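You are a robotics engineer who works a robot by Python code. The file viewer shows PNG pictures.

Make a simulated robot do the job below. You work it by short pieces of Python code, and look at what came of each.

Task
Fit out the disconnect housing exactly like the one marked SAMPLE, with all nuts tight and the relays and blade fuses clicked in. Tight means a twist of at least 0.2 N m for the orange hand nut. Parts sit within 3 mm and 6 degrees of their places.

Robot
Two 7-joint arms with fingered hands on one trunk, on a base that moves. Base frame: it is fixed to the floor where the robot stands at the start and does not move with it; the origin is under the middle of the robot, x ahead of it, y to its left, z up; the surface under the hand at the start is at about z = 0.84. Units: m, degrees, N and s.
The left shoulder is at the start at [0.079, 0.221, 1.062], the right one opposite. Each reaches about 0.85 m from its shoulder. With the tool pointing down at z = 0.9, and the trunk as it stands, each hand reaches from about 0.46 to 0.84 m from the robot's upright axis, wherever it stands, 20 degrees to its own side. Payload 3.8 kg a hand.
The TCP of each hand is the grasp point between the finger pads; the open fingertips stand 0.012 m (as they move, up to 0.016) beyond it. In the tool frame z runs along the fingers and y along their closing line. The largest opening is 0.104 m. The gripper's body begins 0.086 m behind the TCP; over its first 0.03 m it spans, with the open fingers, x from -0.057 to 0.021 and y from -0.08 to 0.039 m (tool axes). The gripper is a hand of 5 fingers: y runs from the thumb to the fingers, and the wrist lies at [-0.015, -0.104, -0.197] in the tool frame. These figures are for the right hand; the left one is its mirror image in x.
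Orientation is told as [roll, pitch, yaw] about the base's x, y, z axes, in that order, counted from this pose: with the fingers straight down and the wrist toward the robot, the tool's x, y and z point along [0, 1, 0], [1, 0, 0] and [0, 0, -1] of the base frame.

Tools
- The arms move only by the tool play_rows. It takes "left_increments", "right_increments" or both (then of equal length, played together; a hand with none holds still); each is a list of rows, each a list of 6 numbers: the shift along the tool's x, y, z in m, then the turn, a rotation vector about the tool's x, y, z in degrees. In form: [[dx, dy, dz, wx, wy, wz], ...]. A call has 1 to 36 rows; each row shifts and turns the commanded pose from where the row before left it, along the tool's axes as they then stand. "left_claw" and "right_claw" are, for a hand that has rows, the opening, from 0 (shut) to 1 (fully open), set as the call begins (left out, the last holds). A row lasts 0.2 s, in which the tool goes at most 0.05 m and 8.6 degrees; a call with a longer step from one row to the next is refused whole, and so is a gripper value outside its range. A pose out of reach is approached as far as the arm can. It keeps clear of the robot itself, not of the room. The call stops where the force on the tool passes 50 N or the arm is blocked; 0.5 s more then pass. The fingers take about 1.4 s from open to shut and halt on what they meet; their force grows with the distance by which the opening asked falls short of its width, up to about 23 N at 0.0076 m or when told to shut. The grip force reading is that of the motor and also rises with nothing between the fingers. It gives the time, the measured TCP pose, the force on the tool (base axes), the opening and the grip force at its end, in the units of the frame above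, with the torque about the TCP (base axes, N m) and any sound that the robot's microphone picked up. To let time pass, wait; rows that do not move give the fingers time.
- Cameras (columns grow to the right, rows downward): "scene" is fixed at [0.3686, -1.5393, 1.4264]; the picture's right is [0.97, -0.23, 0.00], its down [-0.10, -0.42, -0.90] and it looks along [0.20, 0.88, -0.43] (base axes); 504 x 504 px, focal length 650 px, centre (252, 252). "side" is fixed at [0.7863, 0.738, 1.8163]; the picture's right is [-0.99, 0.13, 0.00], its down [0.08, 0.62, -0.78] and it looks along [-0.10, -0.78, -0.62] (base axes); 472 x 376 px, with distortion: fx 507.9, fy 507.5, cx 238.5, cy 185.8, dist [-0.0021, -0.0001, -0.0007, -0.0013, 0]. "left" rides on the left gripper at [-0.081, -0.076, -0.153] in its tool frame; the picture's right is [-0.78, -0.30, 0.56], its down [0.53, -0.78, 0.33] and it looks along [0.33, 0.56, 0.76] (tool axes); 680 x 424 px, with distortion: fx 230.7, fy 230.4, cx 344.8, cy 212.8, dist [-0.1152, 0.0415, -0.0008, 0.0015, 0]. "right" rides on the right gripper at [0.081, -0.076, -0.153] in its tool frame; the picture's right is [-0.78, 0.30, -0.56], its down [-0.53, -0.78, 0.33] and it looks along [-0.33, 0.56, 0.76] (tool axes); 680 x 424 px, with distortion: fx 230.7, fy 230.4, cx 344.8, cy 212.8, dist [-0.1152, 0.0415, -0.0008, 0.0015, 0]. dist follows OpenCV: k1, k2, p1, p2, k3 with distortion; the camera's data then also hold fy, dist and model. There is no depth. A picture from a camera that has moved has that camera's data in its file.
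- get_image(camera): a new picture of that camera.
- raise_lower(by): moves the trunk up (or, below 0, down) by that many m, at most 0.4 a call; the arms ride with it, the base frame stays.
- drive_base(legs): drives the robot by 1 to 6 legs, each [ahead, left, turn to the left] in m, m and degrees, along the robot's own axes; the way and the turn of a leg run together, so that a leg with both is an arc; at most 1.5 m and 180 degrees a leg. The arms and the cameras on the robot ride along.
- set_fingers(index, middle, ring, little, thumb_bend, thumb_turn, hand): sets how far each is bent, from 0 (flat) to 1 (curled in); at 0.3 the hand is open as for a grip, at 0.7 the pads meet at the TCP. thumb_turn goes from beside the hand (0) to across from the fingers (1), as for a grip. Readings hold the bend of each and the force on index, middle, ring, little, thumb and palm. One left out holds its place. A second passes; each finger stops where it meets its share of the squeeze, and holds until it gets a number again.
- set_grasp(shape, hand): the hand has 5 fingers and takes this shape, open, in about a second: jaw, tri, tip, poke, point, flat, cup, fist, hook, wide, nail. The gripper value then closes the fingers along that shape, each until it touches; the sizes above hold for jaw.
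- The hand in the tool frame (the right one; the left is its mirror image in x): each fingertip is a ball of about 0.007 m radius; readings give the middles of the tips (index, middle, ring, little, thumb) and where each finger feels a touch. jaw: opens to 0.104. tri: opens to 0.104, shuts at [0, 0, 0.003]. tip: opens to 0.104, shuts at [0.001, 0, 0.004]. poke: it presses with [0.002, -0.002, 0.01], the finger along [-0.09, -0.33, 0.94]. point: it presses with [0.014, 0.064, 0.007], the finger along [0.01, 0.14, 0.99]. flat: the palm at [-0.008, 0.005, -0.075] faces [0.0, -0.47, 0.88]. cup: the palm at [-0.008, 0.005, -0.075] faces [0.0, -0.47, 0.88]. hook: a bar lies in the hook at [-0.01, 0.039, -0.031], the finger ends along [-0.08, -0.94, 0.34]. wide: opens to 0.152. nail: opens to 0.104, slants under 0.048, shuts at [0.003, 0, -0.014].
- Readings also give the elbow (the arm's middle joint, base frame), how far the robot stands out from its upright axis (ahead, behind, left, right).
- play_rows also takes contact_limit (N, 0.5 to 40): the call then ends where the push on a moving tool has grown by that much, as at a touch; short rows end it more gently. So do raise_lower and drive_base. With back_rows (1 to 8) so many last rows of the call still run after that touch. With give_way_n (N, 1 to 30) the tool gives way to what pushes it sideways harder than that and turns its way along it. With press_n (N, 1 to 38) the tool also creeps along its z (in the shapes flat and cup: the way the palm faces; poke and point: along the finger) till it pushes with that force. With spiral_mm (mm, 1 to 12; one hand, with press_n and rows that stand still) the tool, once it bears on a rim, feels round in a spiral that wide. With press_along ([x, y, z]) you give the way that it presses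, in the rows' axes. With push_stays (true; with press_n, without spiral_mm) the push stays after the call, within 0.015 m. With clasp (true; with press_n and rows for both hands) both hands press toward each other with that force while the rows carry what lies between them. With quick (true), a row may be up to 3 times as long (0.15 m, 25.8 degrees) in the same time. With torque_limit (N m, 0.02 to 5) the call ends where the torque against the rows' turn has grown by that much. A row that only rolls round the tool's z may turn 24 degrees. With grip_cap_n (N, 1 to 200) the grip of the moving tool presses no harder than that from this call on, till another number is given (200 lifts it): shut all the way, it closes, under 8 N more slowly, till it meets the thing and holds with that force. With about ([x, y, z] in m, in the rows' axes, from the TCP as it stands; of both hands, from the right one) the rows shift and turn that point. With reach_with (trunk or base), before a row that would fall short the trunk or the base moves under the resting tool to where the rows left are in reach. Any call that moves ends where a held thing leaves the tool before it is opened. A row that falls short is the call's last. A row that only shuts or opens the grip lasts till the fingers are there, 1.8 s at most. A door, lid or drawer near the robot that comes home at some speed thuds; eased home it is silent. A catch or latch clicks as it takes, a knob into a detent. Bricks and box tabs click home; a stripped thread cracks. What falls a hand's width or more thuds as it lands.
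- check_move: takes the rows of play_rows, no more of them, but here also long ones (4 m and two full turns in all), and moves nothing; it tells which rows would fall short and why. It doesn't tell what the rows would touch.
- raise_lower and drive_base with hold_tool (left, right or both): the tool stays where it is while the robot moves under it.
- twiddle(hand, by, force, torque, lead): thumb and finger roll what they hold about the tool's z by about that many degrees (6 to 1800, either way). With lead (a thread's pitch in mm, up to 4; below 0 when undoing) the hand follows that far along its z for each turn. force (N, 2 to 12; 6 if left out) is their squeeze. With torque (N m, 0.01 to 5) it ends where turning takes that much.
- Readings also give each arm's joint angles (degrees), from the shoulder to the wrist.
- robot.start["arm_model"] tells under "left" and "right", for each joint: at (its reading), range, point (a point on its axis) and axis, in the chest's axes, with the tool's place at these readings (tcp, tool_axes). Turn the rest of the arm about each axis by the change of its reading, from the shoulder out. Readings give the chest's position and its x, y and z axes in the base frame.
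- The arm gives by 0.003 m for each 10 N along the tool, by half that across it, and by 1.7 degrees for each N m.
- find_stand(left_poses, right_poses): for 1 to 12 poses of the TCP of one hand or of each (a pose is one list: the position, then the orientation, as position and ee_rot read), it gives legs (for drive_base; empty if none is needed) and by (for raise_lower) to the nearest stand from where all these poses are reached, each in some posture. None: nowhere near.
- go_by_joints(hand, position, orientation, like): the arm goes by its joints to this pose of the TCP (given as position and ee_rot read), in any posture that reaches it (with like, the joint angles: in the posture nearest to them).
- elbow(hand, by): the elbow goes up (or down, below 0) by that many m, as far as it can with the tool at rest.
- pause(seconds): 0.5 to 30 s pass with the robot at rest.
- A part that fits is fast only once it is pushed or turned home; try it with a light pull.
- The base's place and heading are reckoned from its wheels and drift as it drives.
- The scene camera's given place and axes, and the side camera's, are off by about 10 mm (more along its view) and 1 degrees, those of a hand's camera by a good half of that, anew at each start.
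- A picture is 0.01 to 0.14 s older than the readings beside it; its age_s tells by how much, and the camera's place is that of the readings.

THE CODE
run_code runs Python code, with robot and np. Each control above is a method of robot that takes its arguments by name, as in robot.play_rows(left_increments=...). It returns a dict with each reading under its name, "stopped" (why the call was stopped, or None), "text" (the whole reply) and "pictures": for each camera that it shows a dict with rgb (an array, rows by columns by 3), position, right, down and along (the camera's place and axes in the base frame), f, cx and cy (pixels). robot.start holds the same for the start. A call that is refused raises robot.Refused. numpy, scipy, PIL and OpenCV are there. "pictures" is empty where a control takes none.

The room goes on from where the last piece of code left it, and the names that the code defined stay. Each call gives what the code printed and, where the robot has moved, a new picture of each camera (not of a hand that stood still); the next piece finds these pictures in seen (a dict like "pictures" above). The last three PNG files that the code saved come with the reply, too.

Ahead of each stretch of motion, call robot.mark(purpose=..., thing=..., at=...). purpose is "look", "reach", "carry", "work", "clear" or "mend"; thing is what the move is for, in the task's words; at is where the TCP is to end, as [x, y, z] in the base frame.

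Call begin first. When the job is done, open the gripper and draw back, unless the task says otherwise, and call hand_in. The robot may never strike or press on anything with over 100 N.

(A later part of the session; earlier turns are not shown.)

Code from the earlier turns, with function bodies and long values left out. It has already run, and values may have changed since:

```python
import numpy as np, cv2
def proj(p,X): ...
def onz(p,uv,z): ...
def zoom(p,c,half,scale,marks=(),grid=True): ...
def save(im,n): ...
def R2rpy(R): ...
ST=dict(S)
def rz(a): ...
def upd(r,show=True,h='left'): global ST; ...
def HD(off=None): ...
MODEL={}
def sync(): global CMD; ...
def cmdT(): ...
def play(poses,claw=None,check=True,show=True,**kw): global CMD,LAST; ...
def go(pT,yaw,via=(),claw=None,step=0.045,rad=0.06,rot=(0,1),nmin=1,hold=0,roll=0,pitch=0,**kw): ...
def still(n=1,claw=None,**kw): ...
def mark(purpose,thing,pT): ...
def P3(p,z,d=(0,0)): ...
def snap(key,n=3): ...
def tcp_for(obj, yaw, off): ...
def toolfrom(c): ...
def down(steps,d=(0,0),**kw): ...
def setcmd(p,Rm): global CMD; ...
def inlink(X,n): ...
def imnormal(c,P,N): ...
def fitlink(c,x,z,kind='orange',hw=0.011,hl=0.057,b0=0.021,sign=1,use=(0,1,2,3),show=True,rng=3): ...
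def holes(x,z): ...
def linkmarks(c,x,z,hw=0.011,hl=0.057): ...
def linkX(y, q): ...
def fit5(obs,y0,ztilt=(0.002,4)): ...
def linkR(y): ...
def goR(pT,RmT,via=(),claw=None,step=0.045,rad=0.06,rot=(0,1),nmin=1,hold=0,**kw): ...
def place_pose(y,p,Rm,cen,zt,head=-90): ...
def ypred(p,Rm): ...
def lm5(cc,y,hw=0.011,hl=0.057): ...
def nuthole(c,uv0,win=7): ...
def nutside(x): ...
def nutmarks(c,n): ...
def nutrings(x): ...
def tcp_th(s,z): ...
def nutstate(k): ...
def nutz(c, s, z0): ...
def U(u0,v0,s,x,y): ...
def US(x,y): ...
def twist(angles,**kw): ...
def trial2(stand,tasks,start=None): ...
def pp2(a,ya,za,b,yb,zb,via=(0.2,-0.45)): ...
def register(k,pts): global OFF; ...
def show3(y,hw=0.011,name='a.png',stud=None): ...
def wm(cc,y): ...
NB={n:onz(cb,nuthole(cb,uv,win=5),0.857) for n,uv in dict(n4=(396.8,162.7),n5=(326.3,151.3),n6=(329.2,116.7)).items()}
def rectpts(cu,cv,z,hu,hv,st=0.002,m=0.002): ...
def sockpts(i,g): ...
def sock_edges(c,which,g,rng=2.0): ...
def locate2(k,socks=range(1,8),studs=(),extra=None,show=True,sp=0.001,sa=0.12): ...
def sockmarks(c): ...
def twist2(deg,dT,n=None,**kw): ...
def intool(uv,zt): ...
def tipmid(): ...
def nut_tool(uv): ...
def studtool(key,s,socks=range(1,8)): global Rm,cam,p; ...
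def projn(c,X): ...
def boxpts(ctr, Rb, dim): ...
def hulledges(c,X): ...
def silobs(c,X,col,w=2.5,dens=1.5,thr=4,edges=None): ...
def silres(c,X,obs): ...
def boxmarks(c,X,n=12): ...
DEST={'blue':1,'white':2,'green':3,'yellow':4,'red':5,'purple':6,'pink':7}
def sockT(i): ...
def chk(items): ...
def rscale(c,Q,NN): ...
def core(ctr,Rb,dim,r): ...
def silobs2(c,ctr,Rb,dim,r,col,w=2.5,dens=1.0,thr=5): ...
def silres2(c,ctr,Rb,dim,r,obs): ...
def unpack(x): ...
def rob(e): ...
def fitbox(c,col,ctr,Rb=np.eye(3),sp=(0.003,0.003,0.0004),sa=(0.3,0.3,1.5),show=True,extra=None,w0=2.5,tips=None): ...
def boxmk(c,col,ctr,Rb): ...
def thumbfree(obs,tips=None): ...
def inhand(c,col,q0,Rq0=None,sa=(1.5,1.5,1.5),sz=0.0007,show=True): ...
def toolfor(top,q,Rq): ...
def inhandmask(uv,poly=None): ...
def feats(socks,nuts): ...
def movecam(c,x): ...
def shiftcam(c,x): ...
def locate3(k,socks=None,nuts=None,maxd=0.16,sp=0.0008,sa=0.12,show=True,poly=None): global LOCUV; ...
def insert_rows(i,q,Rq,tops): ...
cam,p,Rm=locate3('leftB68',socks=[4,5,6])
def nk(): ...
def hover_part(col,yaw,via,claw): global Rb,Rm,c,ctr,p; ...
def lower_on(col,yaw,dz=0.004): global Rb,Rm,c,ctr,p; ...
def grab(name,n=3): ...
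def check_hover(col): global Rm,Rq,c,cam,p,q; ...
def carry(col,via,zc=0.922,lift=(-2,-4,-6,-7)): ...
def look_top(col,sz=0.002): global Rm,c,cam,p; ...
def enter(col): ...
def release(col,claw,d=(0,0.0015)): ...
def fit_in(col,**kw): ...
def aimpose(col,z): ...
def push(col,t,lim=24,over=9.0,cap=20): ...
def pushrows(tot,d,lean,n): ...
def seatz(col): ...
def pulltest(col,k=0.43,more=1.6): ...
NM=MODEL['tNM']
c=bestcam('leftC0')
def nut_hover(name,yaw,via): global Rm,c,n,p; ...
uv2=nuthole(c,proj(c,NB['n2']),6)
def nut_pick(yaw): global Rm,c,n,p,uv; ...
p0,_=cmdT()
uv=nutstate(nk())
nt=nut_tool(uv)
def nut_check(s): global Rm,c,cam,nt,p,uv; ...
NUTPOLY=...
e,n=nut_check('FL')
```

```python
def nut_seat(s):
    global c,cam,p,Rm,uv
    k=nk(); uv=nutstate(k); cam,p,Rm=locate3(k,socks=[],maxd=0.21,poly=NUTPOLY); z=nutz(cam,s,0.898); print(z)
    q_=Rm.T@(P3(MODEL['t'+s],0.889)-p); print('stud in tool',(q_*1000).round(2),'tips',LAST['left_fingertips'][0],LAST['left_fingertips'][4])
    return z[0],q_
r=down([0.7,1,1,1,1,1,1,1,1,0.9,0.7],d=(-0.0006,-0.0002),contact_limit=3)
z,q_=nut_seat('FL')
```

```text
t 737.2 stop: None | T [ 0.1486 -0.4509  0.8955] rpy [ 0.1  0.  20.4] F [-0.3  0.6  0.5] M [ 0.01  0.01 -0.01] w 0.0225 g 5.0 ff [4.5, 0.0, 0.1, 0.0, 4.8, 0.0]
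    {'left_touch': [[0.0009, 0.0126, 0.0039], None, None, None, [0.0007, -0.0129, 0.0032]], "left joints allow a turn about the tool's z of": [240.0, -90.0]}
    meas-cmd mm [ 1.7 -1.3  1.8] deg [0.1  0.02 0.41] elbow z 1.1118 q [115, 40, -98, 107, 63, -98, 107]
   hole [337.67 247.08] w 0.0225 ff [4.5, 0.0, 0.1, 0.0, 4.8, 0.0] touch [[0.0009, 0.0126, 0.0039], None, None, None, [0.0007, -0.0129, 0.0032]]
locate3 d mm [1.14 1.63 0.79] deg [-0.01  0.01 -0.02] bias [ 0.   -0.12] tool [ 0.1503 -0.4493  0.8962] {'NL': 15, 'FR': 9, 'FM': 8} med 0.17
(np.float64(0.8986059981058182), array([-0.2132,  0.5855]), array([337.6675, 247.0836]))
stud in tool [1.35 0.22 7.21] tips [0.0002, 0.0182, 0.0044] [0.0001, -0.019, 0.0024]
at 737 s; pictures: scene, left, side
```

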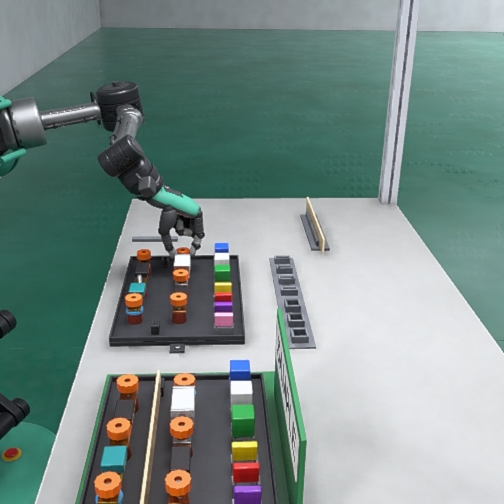

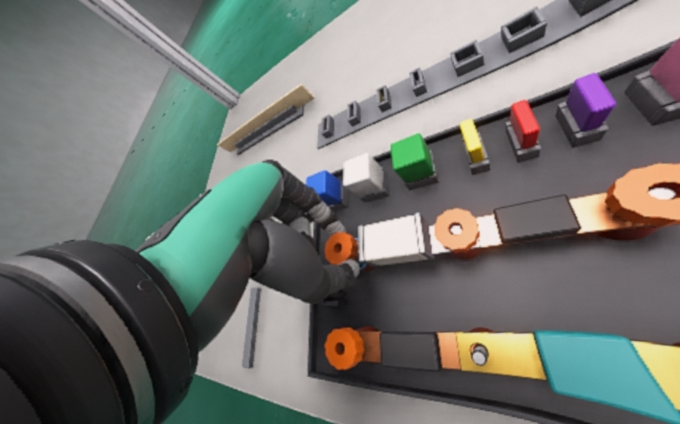

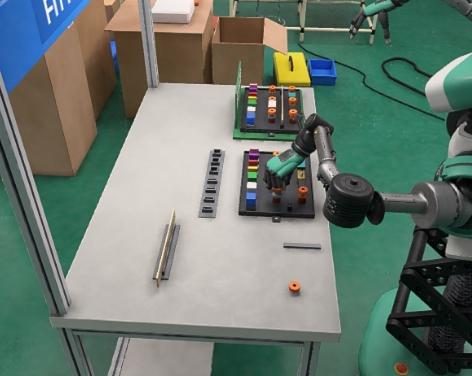

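```python
d=(Rm@np.array([0.0007,0,0]))[:2]
r=down([0.4,0.5,0.5,0.5],d=d,contact_limit=2.5)
z,q_=nut_seat('FL')
```

```text
t 738.7 stop: stopped in row 4 (left hand): the force on the tool changed by as much as was asked; the commanded pose now lies on the row's line, as far along as the tool got | T [ 0.1485 -0.4508  0.8951] rpy [ 0.1  0.  20.4] F [-0.1 -0.3  1.7] M [ 0.   -0.02 -0.03] w 0.0233 g 5.3 ff [5.1, 0.0, 0.0, 0.0, 4.8, 0.0]
    {'left_touch': [[0.0012, 0.0124, 0.0041], None, None, None, [0.0005, -0.0128, 0.0016]], "left joints allow a turn about the tool's z of": [240.0, -90.0], 'stopped in row 4 (left hand)': "the force on the tool changed by as much as was asked; the commanded pose now lies on the row's line, as far along as the tool got"}
    meas-cmd mm [ 1.8 -1.8  3.3] deg [0.1  0.02 0.41] elbow z 1.109 q [115, 40, -98, 107, 63, -98, 107]
   hole [337.55 246.72] w 0.0233 ff [5.1, 0.0, 0.0, 0.0, 4.8, 0.0] touch [[0.0012, 0.0124, 0.0041], None, None, None, [0.0005, -0.0128, 0.0016]]
locate3 d mm [1.06 1.47 0.43] deg [-0.    0.01 -0.04] bias [ 0.   -0.14] tool [ 0.15   -0.4494  0.8955] {'NL': 12, 'FR': 4, 'FM': 6} med 0.27
(np.float64(0.8980084137670383), array([-0.2278,  0.6228]), array([337.5461, 246.7205]))
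stud in tool [1.3  0.46 6.46] tips [0.0002, 0.0182, 0.0044] [-0.0002, -0.019, 0.002]
at 739 s; pictures: scene, side
```

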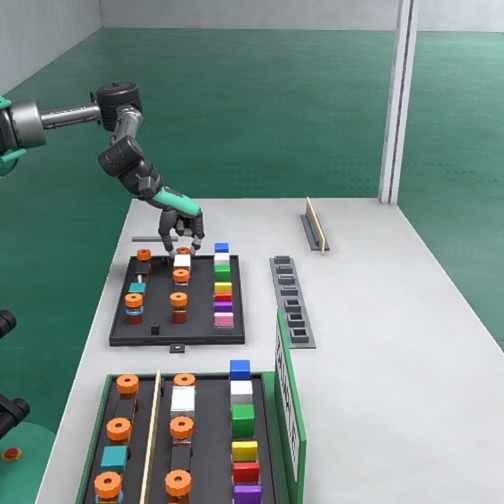

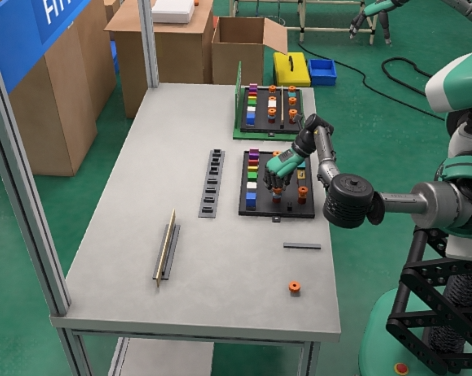

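```python
mark('work','hand nut',P3(MODEL['tFL'],0.893))
setcmd(p,Rm)
still(1,claw=0.18,grip_cap_n=200)
r=upd(robot.twiddle(hand='left',by=990,force=5,lead=1.35))
sync()
z,q_=nut_seat('FL')
save(zoom(cam,(345,250),50,9),'z.png')
```

```text
t 739.4 stop: None | T [ 0.1484 -0.4509  0.8952] rpy [ 0.1  0.  20.3] F [ 0.7 -0.4  1.1] M [ 0.02 -0.02  0.01] w 0.021 g 10.3 ff [12.2, 0.0, 0.1, 0.0, 11.9, 0.1]
    {'left_mean force': [0.16, 0.1, 1.9], 'left_touch': [[0.0001, 0.014, 0.0042], None, None, None, [0.0001, -0.0128, 0.0034]], 'right_mean force': [0.11, -0.02, -0.23], "left joints allow a turn about the tool's z of": [240.0, -90.0]}
    meas-cmd mm [-1.6 -1.5 -0.3] deg [ 0.04 -0.06 -0.07] elbow z 1.109 q [115, 40, -98, 107, 63, -98, 107]
t 792.9 stop: it turns too hard, or the strokes slip, at about 0.15 N m | T [ 0.15   -0.452   0.8946] rpy [ 0.1  0.  20.4] F [0.1 0.5 0.4] M [-0.    0.01 -0.02] w 0.0294 g 0.1 ff [0.1, 0.0, 0.0, 0.0, 0.0, 0.0]
    {'fingers rolled': 968.0, 'strokes': 27}
   hole [339.59 247.33] w 0.0294 ff [0.1, 0.0, 0.0, 0.0, 0.0, 0.0] touch [[0.0001, 0.014, 0.0042], None, None, None, [0.0001, -0.0128, 0.0034]]
locate3 d mm [0.88 1.77 0.75] deg [0.   0.02 0.06] bias [0.   0.11] tool [ 0.1498 -0.4495  0.8945] {'NL': 9, 'FR': 6, 'FM': 6} med 0.24
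(np.float64(0.8939434307130646), array([-0.1969,  0.5372]), array([339.5927, 247.3296]))
stud in tool [1.31 0.73 5.53] tips [-0.0001, 0.0162, 0.0044] [-0.0003, -0.0178, 0.0027]
at 793 s; pictures: scene, left, side, z.png
```

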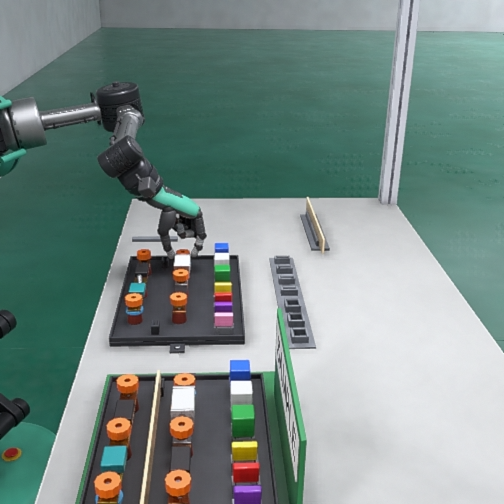

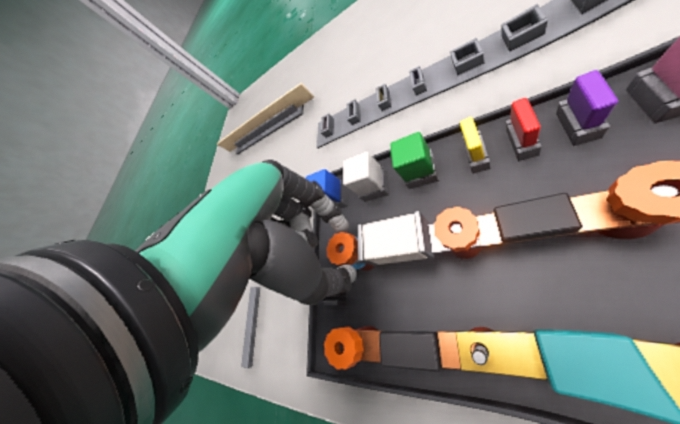

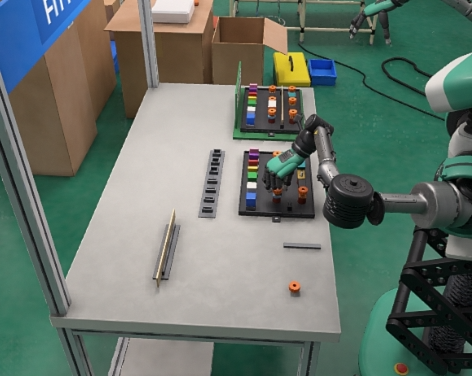

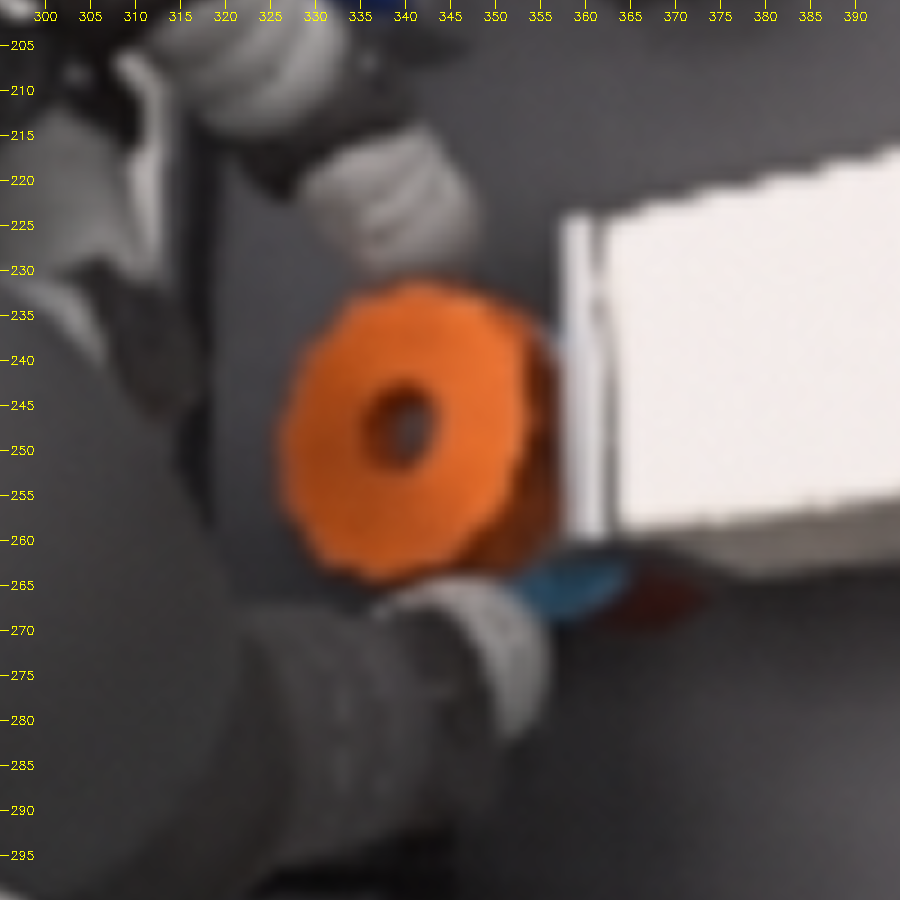

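```python
def centre_on_nut(s):
    global c,p,Rm,uv
    k=nk(); c=snap(k,2); uv=nuthole(c,(339,247.5)); cam,p,Rm=locate3(k,socks=[],maxd=0.21,poly=NUTPOLY,show=False)
    xy=intool(uv,p[2]-0.8953)/1000; m=tipmid(); print('   nut in tool',(xy*1000).round(2),'tips mid',(m*1000).round(2),'tool z',p[2].round(4)); return xy,m
def tighten(s,goal=0.27,maxdeg=48):
    xy,m=centre_on_nut(s)
    d=(Rm@np.array([xy[0],xy[1]+0.0003,0]))[:2]
    down([(p[2]-0.8928)*1000,0,0,0,0],d=d,claw=0)
    tot=0
    while tot<maxdeg:
        m0=LAST['left_ft_torque'][2]
        if m0>=goal-0.005: break
        xy,m=centre_on_nut(s)
        if abs(xy[0])>0.003 or np.hypot(*LAST['left_ft_force'][:2])>7: print('OFF AXIS'); break
        deg=min(15 if m0<0.12 else 10.5 if m0<0.21 else 7.5,maxdeg-tot)
        d=(Rm@np.array([0.6*(xy[0]+0.0002),0,0]))[:2]
        y0=R2rpy(rz(-HD())@CMD[1])[2] if False else cmdT()[1][2]
        r=twist2(deg,d,torque_limit=max(0.04,goal+0.025-m0))
        if r['stopped']: sync()
        tot+=deg
    print('torque',LAST['left_ft_torque'],'turned',tot)
tighten('FL')
```

```text
nut in tool [0.17 0.26] tips mid [-0.2  -0.8   3.55] tool z 0.8944
t 794.4 stop: None | T [ 0.1493 -0.45    0.8941] rpy [-0.1 -0.  20.3] F [-1.2 -3.4  0. ] M [-0.04  0.   -0.07] w 0.0201 g 23.1 ff [20.5, 0.0, 0.1, 0.0, 21.9, 0.1]
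    {'left_mean force': [-1.07, -0.86, 0.49], 'left_touch': [[0.0009, 0.0127, 0.0031], None, None, None, [0.0007, -0.0131, 0.0034]], 'right_mean force': [0.12, -0.05, -0.14], "left joints allow a turn about the tool's z of": [240.0, -90.0]}
    meas-cmd mm [-1.1  1.7  1.1] deg [-0.2  -0.03 -0.1 ] elbow z 1.1066 q [115, 40, -98, 107, 62, -98, 107]
   nut in tool [0.41 0.81] tips mid [0.45 0.2  2.95] tool z 0.8933
t 796.9 stop: None | T [ 0.1479 -0.4482  0.8938] rpy [0.2 0.  5.5] F [-4.   0.9 -0.3] M [0.03 0.01 0.14] w 0.0201 g 23.1 ff [19.6, 0.2, 0.0, 0.0, 23.3, 0.0]
    {'left_touch': [[0.0002, 0.013, 0.0037], None, None, None, [-0.0021, -0.0115, 0.0033]], "left joints allow a turn about the tool's z of": [230.0, -110.0]}
    meas-cmd mm [-2.4  3.1  0.8] deg [ 0.1  -0.03  0.1 ] elbow z 1.1038 q [114, 45, -98, 112, 60, -90, 94]
   nut in tool [-0.52  0.48] tips mid [-1.85 -0.2   3.1 ] tool z 0.8933
t 798.7 stop: None | T [ 0.1483 -0.4485  0.8937] rpy [ 0.2  0.1 -4.8] F [-3.6 -0.2  0.8] M [ 0.01 -0.02  0.21] w 0.0196 g 23.3 ff [20.0, 0.0, 0.0, 0.0, 23.5, 0.1]
    {'left_touch': [[0.0001, 0.0131, 0.0031], None, None, None, [-0.0026, -0.0125, 0.0025]], "left joints allow a turn about the tool's z of": [220.0, -120.0]}
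    meas-cmd mm [-2.   3.1  0.7] deg [0.12 0.03 0.3 ] elbow z 1.104 q [114, 49, -98, 114, 60, -82, 84]
   nut in tool [-0.72  0.18] tips mid [-1.3  0.   3.5] tool z 0.8933
t 800.0 stop: None | T [ 0.1505 -0.4479  0.8933] rpy [  0.    0.1 -12.5] F [-2.1 -1.4 -0.3] M [-0.03 -0.02  0.27] w 0.0193 g 22.7 ff [20.5, 0.0, 0.0, 0.0, 23.0, 0.0]
    {'left_touch': [[0.0002, 0.0132, 0.0026], None, None, None, [-0.0006, -0.0137, 0.0028]], "left joints allow a turn about the tool's z of": [210.0, -130.0]}
    meas-cmd mm [0.2 3.9 0.3] deg [-0.06  0.07  0.1 ] elbow z 1.1 q [114, 52, -98, 114, 60, -77, 77]
torque [-0.03, -0.01, 0.27] turned 33.0
at 800 s; pictures: scene, left, side
```

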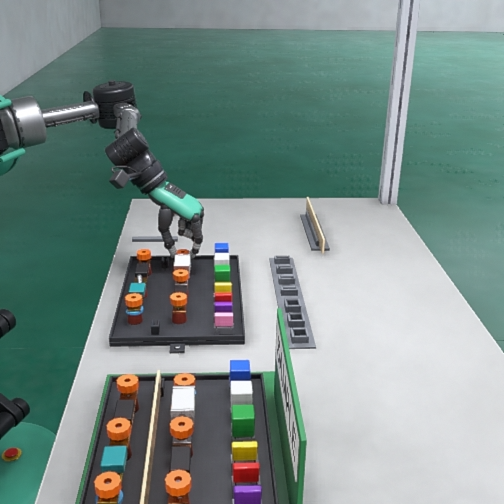

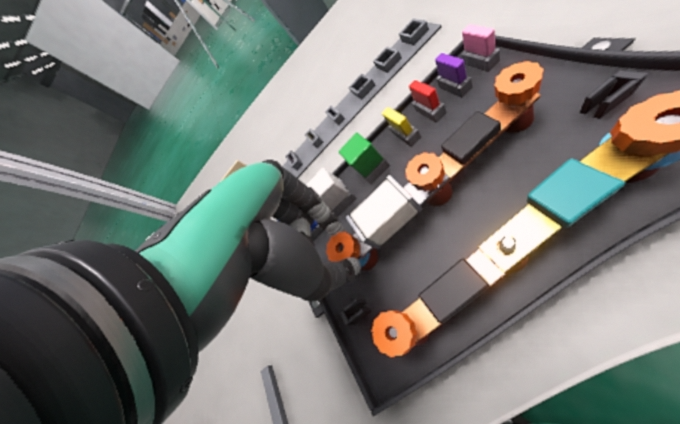

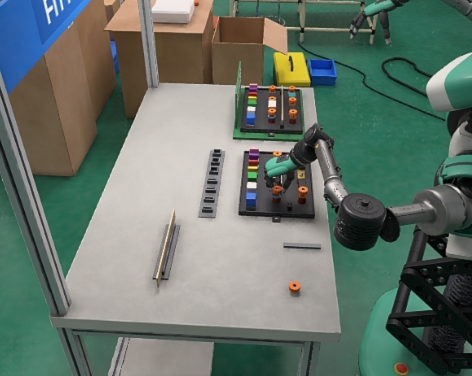

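```python
sync()
mark('clear','hand nut',P3(MODEL['tFL'],0.92))
r=down([0,0,-4,-9,-10],claw=0.29)
nut_hover('n2',-8,[(0.15,-0.42,0.925),(0.125,-0.2,0.91)])
```

```text
t 802.2 stop: None | T [ 0.1515 -0.4489  0.9155] rpy [ -0.1   0.  -12.9] F [0.6 0.7 0. ] M [ 0.    0.   -0.01] w 0.0334 g 0.0 ff [0.0, 0.0, 0.0, 0.1, 0.0, 0.0]
    {"left joints allow a turn about the tool's z of": [210.0, -130.0]}
    meas-cmd mm [ 1.  -0.9 -0.8] deg [-0.13 -0.05 -0.4 ] elbow z 1.1061 q [115, 52, -96, 114, 63, -79, 74]
t 805.0 stop: None | T [ 0.109  -0.1184  0.8729] rpy [-0.3 -0.1 -8.4] F [1.4 0.6 1.3] M [-0.    0.02 -0.02] w 0.042 g 0.1 ff [0.0, 0.0, 0.0, 0.0, 0.0, 0.0]
    {"left joints allow a turn about the tool's z of": [200.0, -80.0]}
    meas-cmd mm [ 3.4 -0.6 -0.1] deg [-0.32  0.   -0.39] elbow z 1.0369 q [117, 118, -99, 132, 69, -63, 32]
[349.6933 254.6336] [350.5616 255.0603] [ 0.1047 -0.1183  0.857 ] [ 0.1081 -0.1193  0.8714]
at 805 s; pictures: scene, left, side, z.png
```

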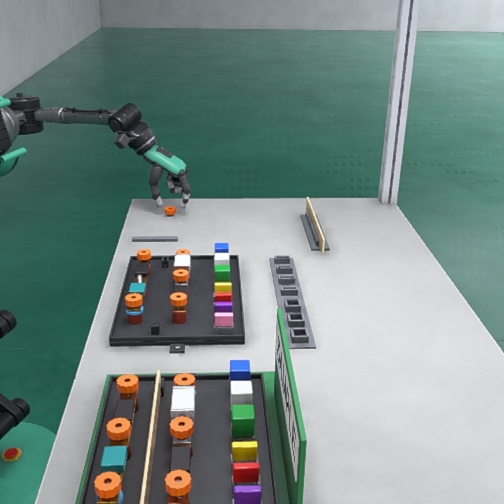

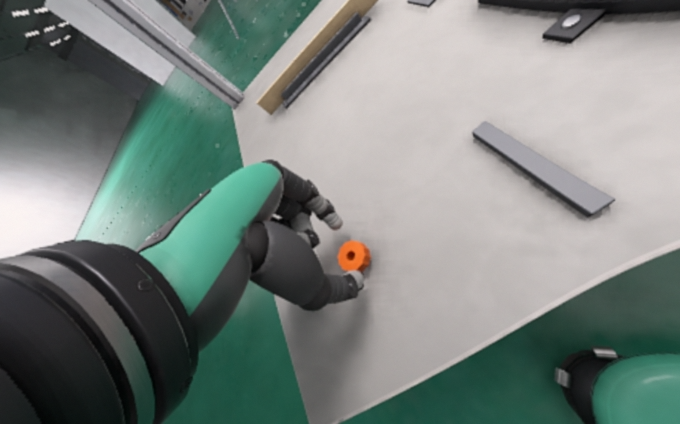

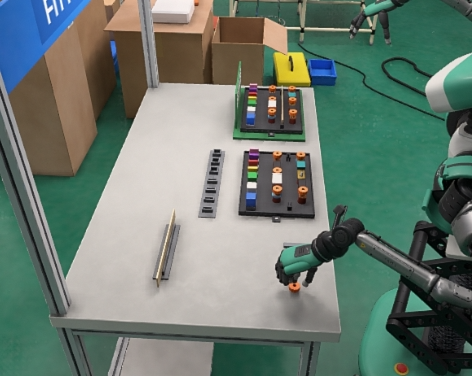

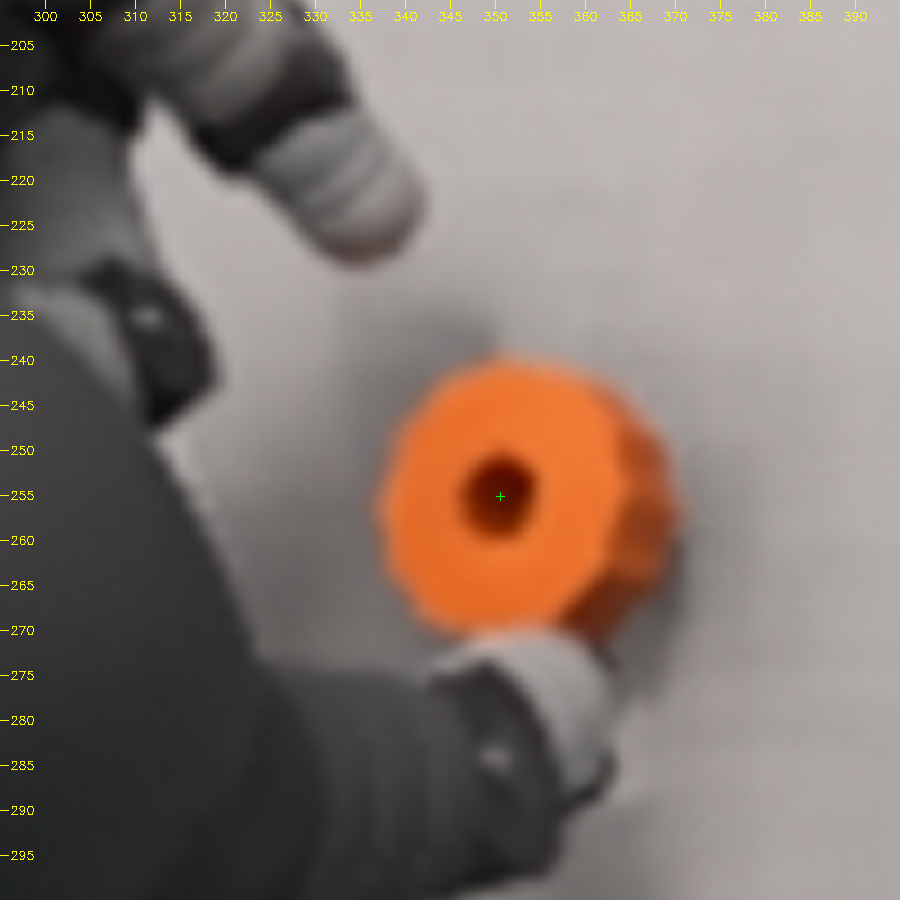

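```python
nut_pick(-8)
print(chk([((0.11,-0.145),0.868,-8),((0.125,-0.28),0.914,0),((0.105,-0.42),0.914,6),(NM,0.913,12),(NM,0.89,12),(NM,0.89,-35)]))
```

```text
t 806.2 stop: None | T [ 0.1042 -0.1177  0.855 ] rpy [ 0.4 -0.1 -8. ] F [ 0.6 -0.2 -0.2] M [ 0.03  0.01 -0.04] w 0.042 g 0.1 ff [0.1, 0.0, 0.0, 0.0, 0.0, 0.0]
    {"left joints allow a turn about the tool's z of": [200.0, -90.0]}
    meas-cmd mm [-0.5  0.7  0.2] deg [ 0.35 -0.22  0.01] elbow z 1.038 q [115, 118, -101, 133, 66, -61, 34]
nut in tool [0.3547 1.1141] top -0.002850986465238625 tips [ 0.15 -1.    3.6 ]
t 808.1 stop: None | T [ 0.1057 -0.1177  0.8554] rpy [ 0.4 -0.1 -8. ] F [-0.2 -0.3 -0.2] M [-0.03 -0.01 -0.02] w 0.0223 g 5.3 ff [4.8, 0.0, 0.0, 0.1, 4.7, 0.1]
    {'left_mean force': [0.05, -0.17, -0.02], 'left_touch': [[0.0004, 0.0115, 0.0037], None, None, None, [-0.0002, -0.013, 0.0031]], 'right_mean force': [0.18, 0.0, -0.06], "left joints allow a turn about the tool's z of": [200.0, -90.0]}
    meas-cmd mm [-0.3  0.6  0.6] deg [ 0.35 -0.22  0.01] elbow z 1.0376 q [115, 118, -101, 133, 66, -61, 34]
   hole [338.9  247.58] w 0.0223 ff [4.8, 0.0, 0.0, 0.1, 4.7, 0.1] touch [[0.0004, 0.0115, 0.0037], None, None, None, [-0.0002, -0.013, 0.0031]]
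[-0.2953 -0.8267 -2.9571] [-0.4  -1.25  3.35]
ok
at 808 s; pictures: scene, left, side
```

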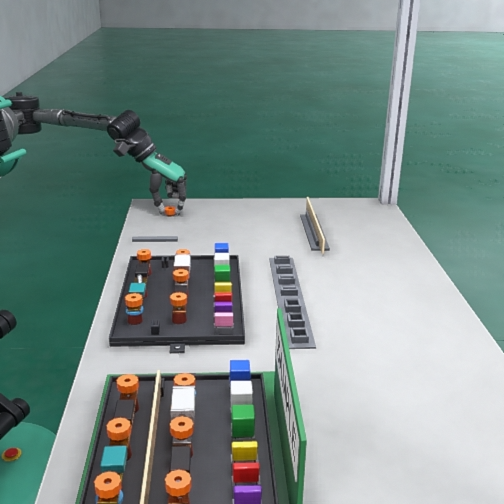

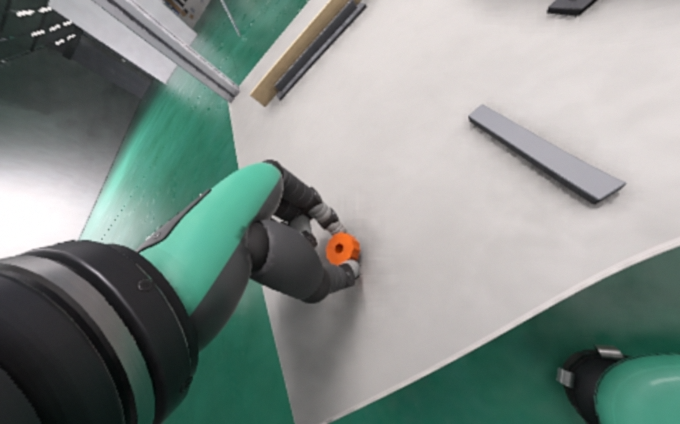

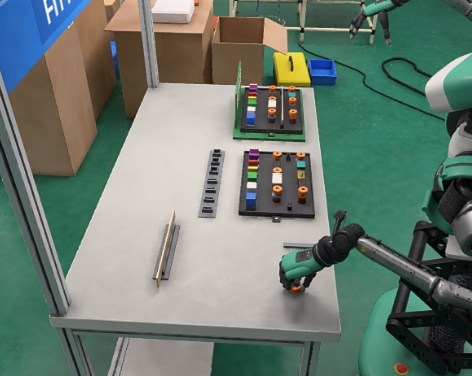

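```python
NUTS=['NL','FR','NR','FM','FL']
mark('carry','hand nut',P3(MODEL['tNM'],0.897))
p0,_=cmdT()
r=go((0.110,-0.145,0.868),-7,via=[P3(p0,0.860)],step=0.005,rad=0.004)
uv=nutstate(nk()); nt=nut_tool(uv); print(nt*1000)
if ST['left_finger forces'][0]>2 and np.abs(nt[:2]).max()<0.0025:
    tg=tcp_for(MODEL['tNM'],12,nt[:2])
    r=go(P3(tg,0.914),12,via=[(0.125,-0.29,0.917),(0.108,-0.43,0.917)],step=0.014,rad=0.05)
    e,n=nut_check('NM')
```

```text
t 810.4 stop: None | T [ 0.1096 -0.1448  0.8694] rpy [ 0.2 -0.1 -6.9] F [ 0.2  1.1 -0.1] M [-0.02  0.04 -0.02] w 0.0222 g 5.1 ff [4.7, 0.1, 0.1, 0.0, 4.7, 0.1]
    {'left_touch': [[-0.0004, 0.0127, 0.0033], None, None, None, [-0.0001, -0.0126, 0.0028]], "left joints allow a turn about the tool's z of": [210.0, -80.0]}
    meas-cmd mm [-0.4  0.2  1.4] deg [ 0.16 -0.16  0.11] elbow z 1.0446 q [115, 114, -99, 134, 64, -65, 40]
   hole [338.83 247.53] w 0.0222 ff [4.7, 0.1, 0.1, 0.0, 4.7, 0.1] touch [[-0.0004, 0.0127, 0.0033], None, None, None, [-0.0001, -0.0126, 0.0028]]
[-0.2872 -0.7906 -3.0215]
t 817.1 stop: None | T [ 0.0754 -0.537   0.9147] rpy [ 0.1  0.1 12. ] F [ 0.  -0.1 -0.2] M [-0.01 -0.04  0.  ] w 0.0204 g 5.1 ff [5.0, 0.1, 0.1, 0.1, 5.0, 0.0]
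    {'left_touch': [[0.0003, 0.0114, 0.0038], None, None, None, [-0.0009, -0.0129, 0.0027]], "left joints allow a turn about the tool's z of": [250.0, -100.0]}
    meas-cmd mm [-0.3  0.6  0.7] deg [0.1  0.1  0.01] elbow z 1.1281 q [117, 25, -96, 107, 68, -102, 112]
   hole [339.57 247.51] w 0.0204 ff [5.0, 0.1, 0.1, 0.1, 5.0, 0.0] touch [[0.0003, 0.0114, 0.0038], None, None, None, [-0.0009, -0.0129, 0.0027]]
locate3 d mm [1.08 1.17 0.83] deg [ 0.   -0.02  0.04] bias [0.   0.44] tool [ 0.0761 -0.536   0.9144] {'FR': 15, 'NR': 14, 'FM': 15} med 0.27
nut in tool [-0.92 -1.06 -2.95] nut [ 0.0753 -0.5371  0.9174] err mm [0.2513 0.8624]
at 817 s; pictures: scene, left, side, z.png
```

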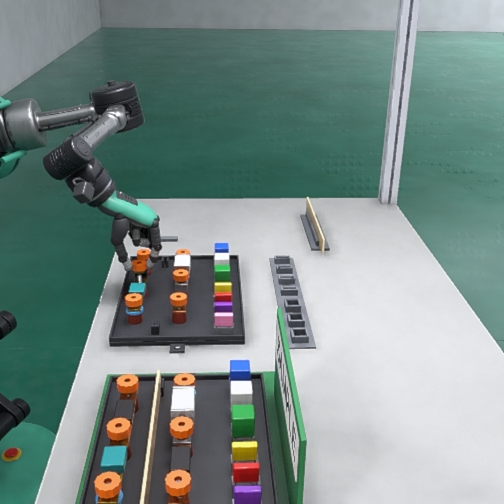

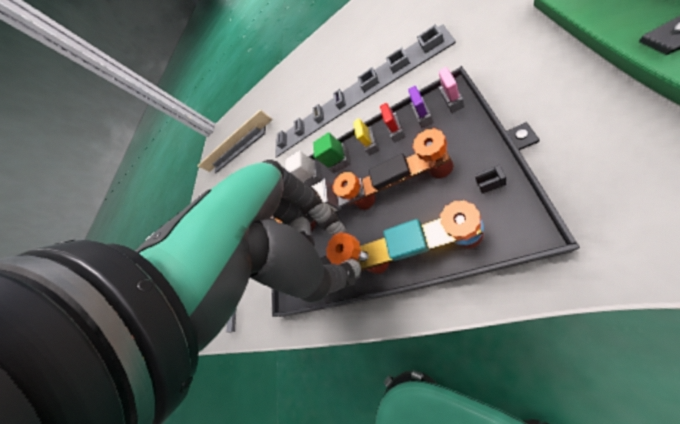

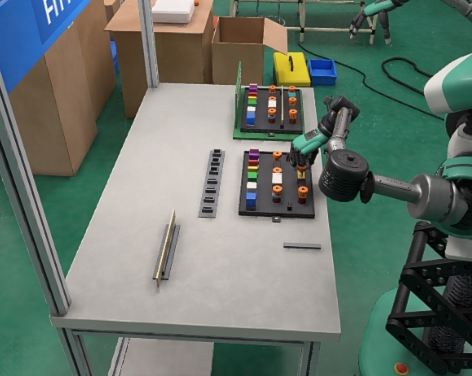

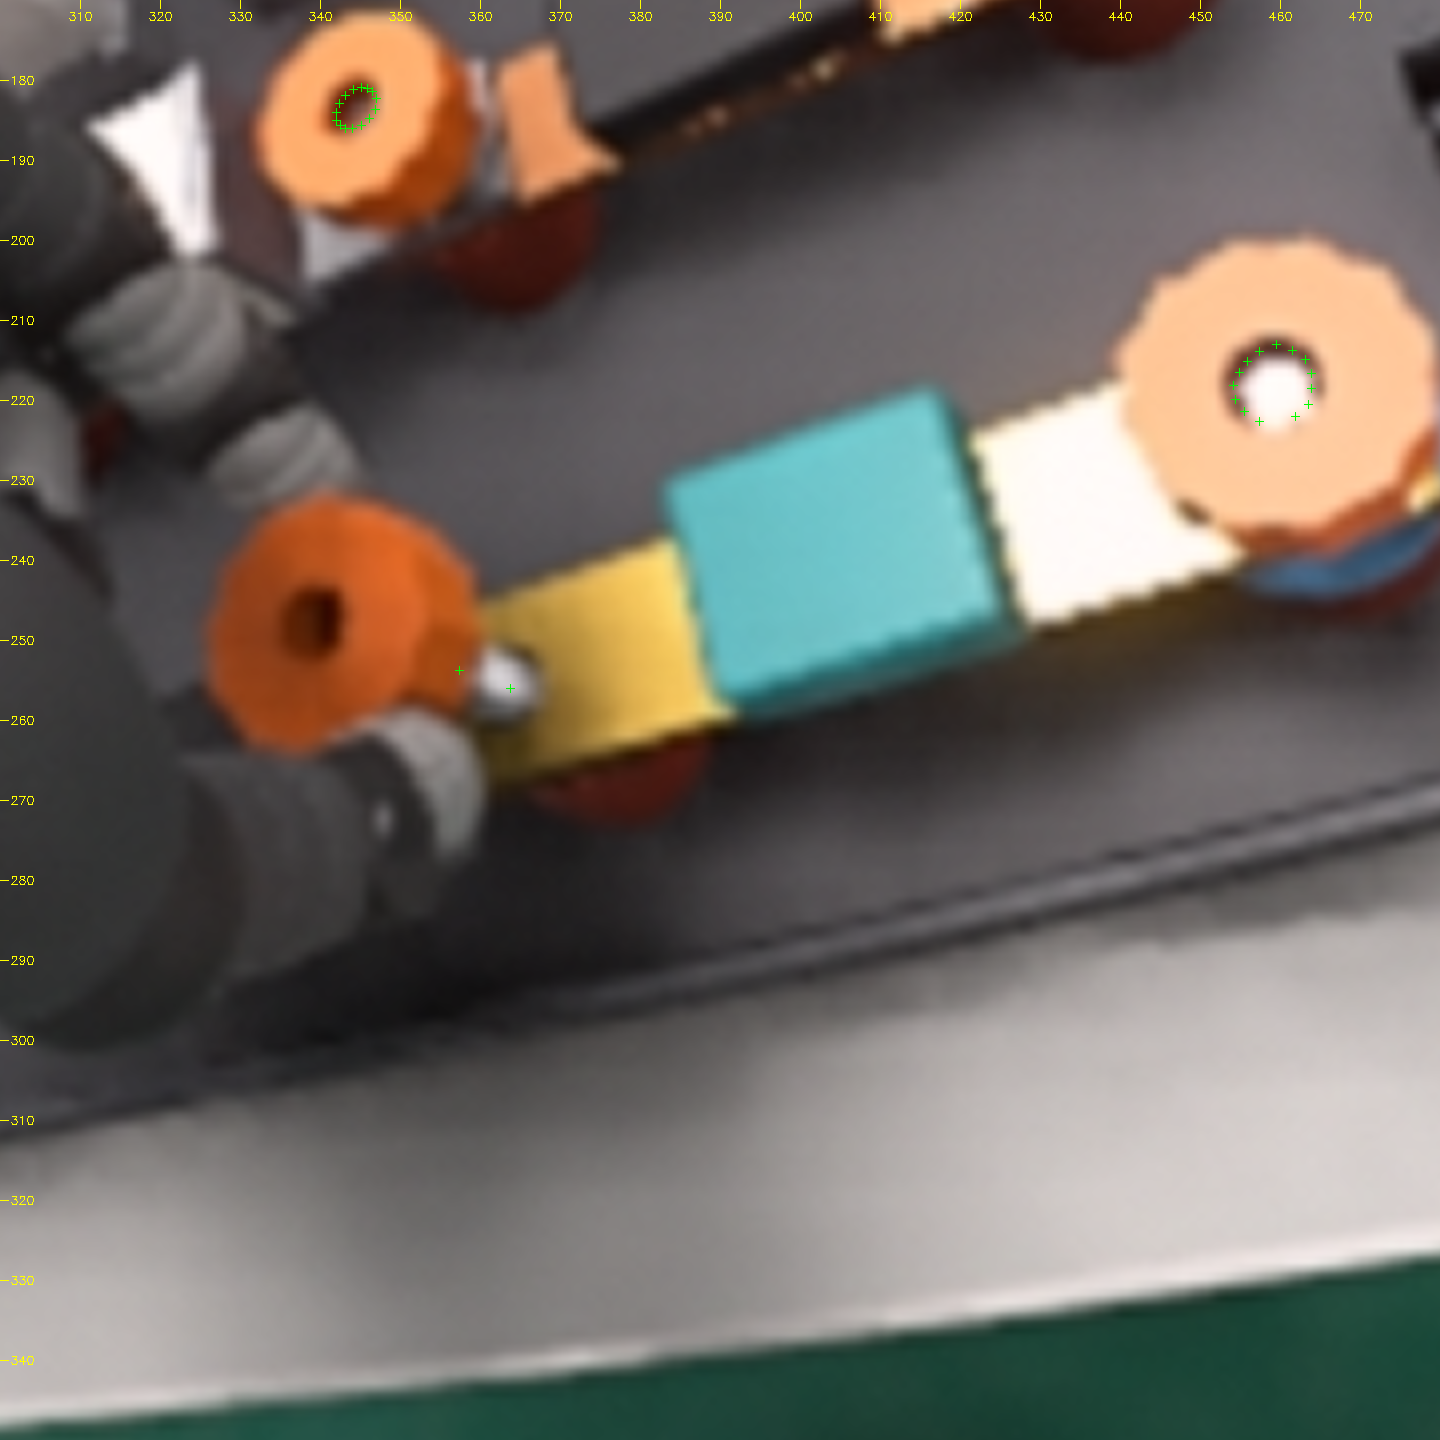

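```python
r=down([3,3,2.3,1.3,1,1,1,1,1,1,1,1,0.8,0.6],d=(-0.0001,-0.0008),contact_limit=3)
z,q_=nut_seat('NM')
```

```text
t 820.2 stop: stopped in row 13 (left hand): the force on the tool changed by as much as was asked; the commanded pose now lies on the row's line, as far along as the tool got | T [ 0.0747 -0.5376  0.8963] rpy [ 0.1  0.  11.9] F [-0.8 -3.   0.8] M [-0.02 -0.02  0.03] w 0.0209 g 5.2 ff [4.8, 0.1, 0.1, 0.0, 5.6, 0.0]
    {'left_touch': [[-0.0017, 0.0114, 0.0039], None, None, None, [-0.0011, -0.0144, 0.0034]], "left joints allow a turn about the tool's z of": [250.0, -100.0], 'stopped in row 13 (left hand)': "the force on the tool changed by as much as was asked; the commanded pose now lies on the row's line, as far along as the tool got"}
    meas-cmd mm [-0.9  0.7  1.3] deg [ 0.1   0.   -0.09] elbow z 1.118 q [116, 25, -97, 107, 66, -101, 113]
   hole [340.11 247.46] w 0.0209 ff [4.8, 0.1, 0.1, 0.0, 5.6, 0.0] touch [[-0.0017, 0.0114, 0.0039], None, None, None, [-0.0011, -0.0144, 0.0034]]
locate3 d mm [1.12 0.8  1.08] deg [ 0.01 -0.02  0.06] bias [0.   0.51] tool [ 0.0758 -0.5375  0.8976] {'FR': 15, 'NR': 13, 'FM': 15} med 0.24
(np.float64(0.8992294682879672), array([-0.2068,  0.5651]), array([340.1148, 247.4586]))
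stud in tool [-0.34 -0.85  8.57] tips [-0.0012, 0.0165, 0.0032] [0.0006, -0.0196, 0.003]
at 820 s; pictures: scene, left, side
```

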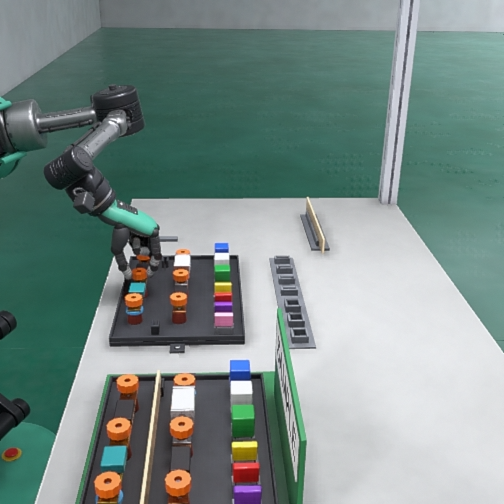

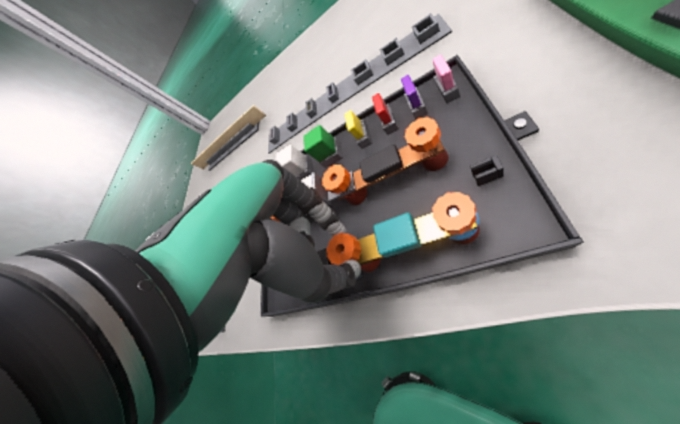

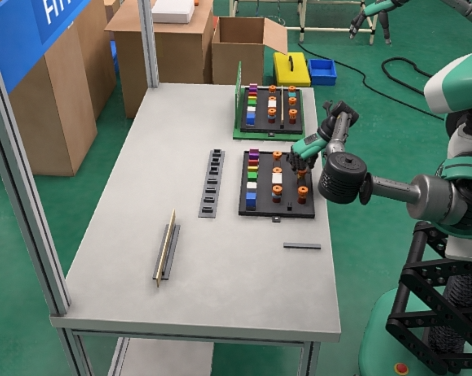

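```python
mark('work','hand nut',P3(MODEL['tNM'],0.893))
setcmd(p,Rm)
r=down([0.3,0],d=(-0.0005,-0.0012),claw=0.17,grip_cap_n=200)
r=upd(robot.twiddle(hand='left',by=990,force=5,lead=1.35))
sync()
z,q_=nut_seat('NM')
save(zoom(cam,(345,250),50,9),'z.png')
```

```text
t 820.8 stop: None | T [ 0.0748 -0.5377  0.8963] rpy [ 0.1  0.1 12. ] F [-1.2 -1.2  1.3] M [-0.02  0.03  0.  ] w 0.0207 g 9.7 ff [8.7, 0.0, 0.0, 0.0, 9.2, 0.1]
    {'left_touch': [[-0.0011, 0.0122, 0.0042], None, None, None, [-0.0002, -0.0141, 0.0035]], "left joints allow a turn about the tool's z of": [250.0, -100.0]}
    meas-cmd mm [-0.5  1.  -1. ] deg [-0.02  0.04  0.03] elbow z 1.118 q [116, 25, -97, 107, 66, -101, 113]
t 878.2 stop: None | T [ 0.0745 -0.5382  0.8938] rpy [ 0.1  0.2 11.9] F [ 0.1 -0.1  0.4] M [0.02 0.01 0.01] w 0.0274 g 0.1 ff [0.0, 0.0, 0.0, 0.0, 0.1, 0.0]
    {'fingers rolled': 989.0, 'strokes': 29}
   hole [339.54 247.73] w 0.0274 ff [0.0, 0.0, 0.0, 0.0, 0.1, 0.0] touch [[-0.0011, 0.0122, 0.0042], None, None, None, [-0.0002, -0.0141, 0.0035]]
locate3 d mm [1.1  1.09 1.36] deg [-0.01 -0.05  0.04] bias [0.   0.59] tool [ 0.075  -0.5378  0.8941] {'FR': 15, 'NR': 12, 'FM': 15} med 0.25
(np.float64(0.8955587942127192), array([ 0.1776, -0.4816]), array([339.5358, 247.7328]))
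stud in tool [-0.25 -0.01  5.13] tips [-0.0007, 0.0165, 0.0045] [-0.0003, -0.0193, 0.0026]
at 878 s; pictures: scene, left, side, z.png
```

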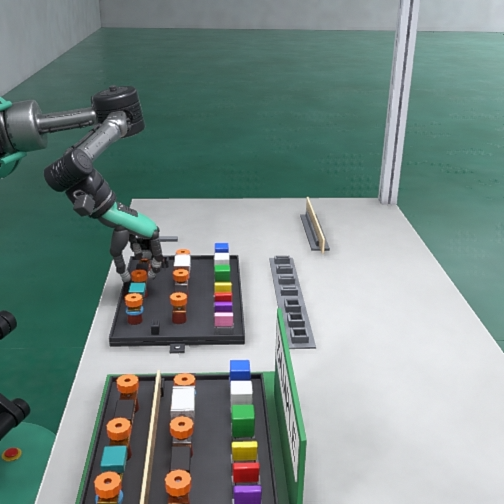

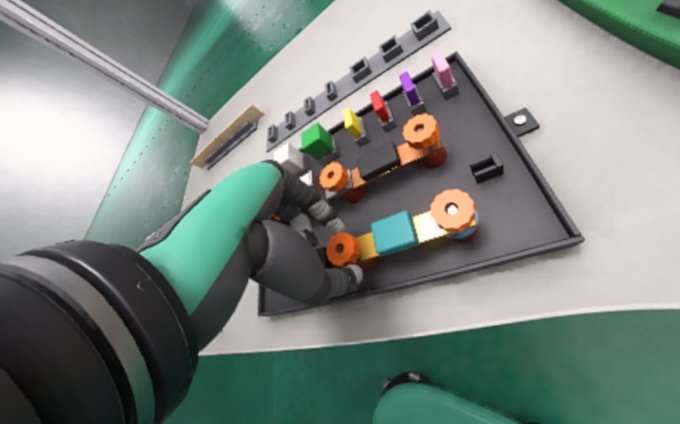

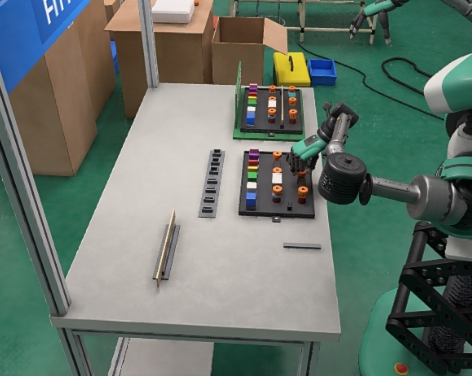

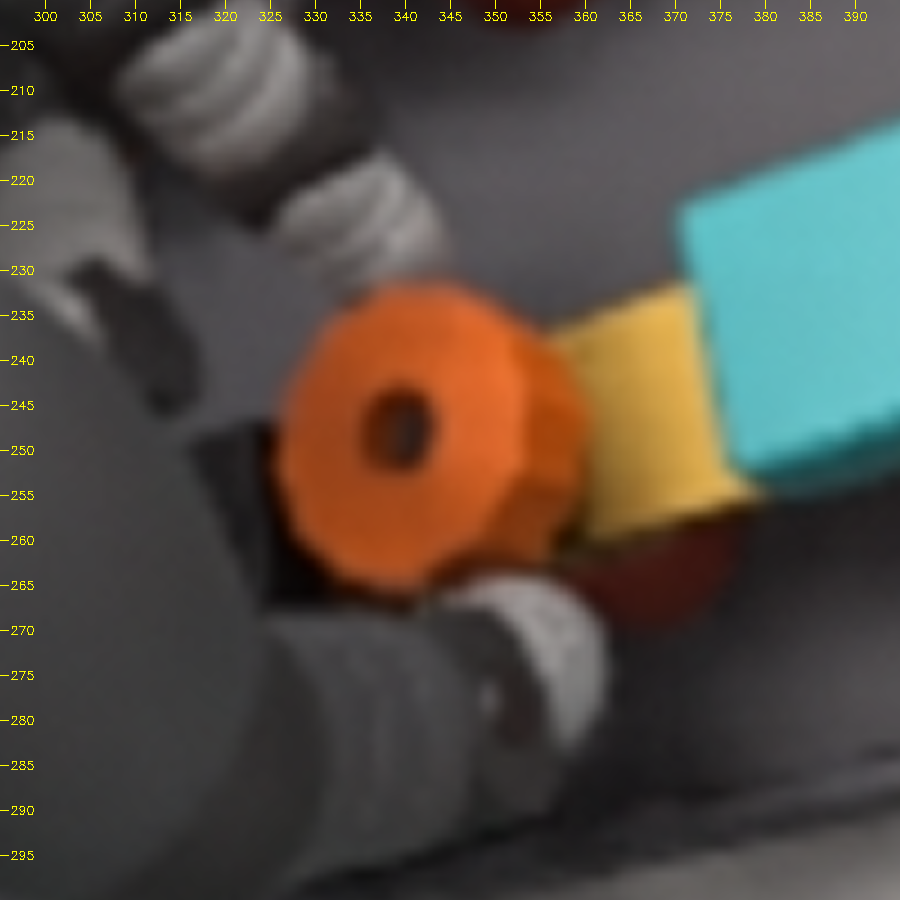

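```python
r=upd(robot.twiddle(hand='left',by=80,force=5,lead=1.35))
sync()
z,q_=nut_seat('NM')
```

```text
t 885.2 stop: it turns too hard, or the strokes slip, at about 0.11 N m | T [ 0.0746 -0.538   0.8939] rpy [ 0.1  0.1 12.1] F [ 0.2 -0.2  0.1] M [ 0.   -0.01 -0.02] w 0.03 g 0.0 ff [0.0, 0.0, 0.0, 0.0, 0.0, 0.0]
    {'left_mean force': [-0.05, -0.15, 0.13], 'right_mean force': [0.07, -0.02, -0.02], 'fingers rolled': 61.0, 'strokes': 2}
   hole [340.   247.75] w 0.03 ff [0.0, 0.0, 0.0, 0.0, 0.0, 0.0] touch [[-0.0011, 0.0122, 0.0042], None, None, None, [-0.0002, -0.0141, 0.0035]]
locate3 d mm [1.29 0.87 1.07] deg [-0.   -0.03  0.04] bias [0.   0.52] tool [ 0.0752 -0.5378  0.894 ] {'FR': 15, 'NR': 12, 'FM': 15} med 0.28
(np.float64(0.8949409887989812), array([ 0.0326, -0.0885]), array([340.0009, 247.7486]))
stud in tool [-0.17 -0.25  4.97] tips [-0.0007, 0.0165, 0.0045] [-0.0003, -0.0193, 0.0026]
at 885 s; pictures: scene, side
```

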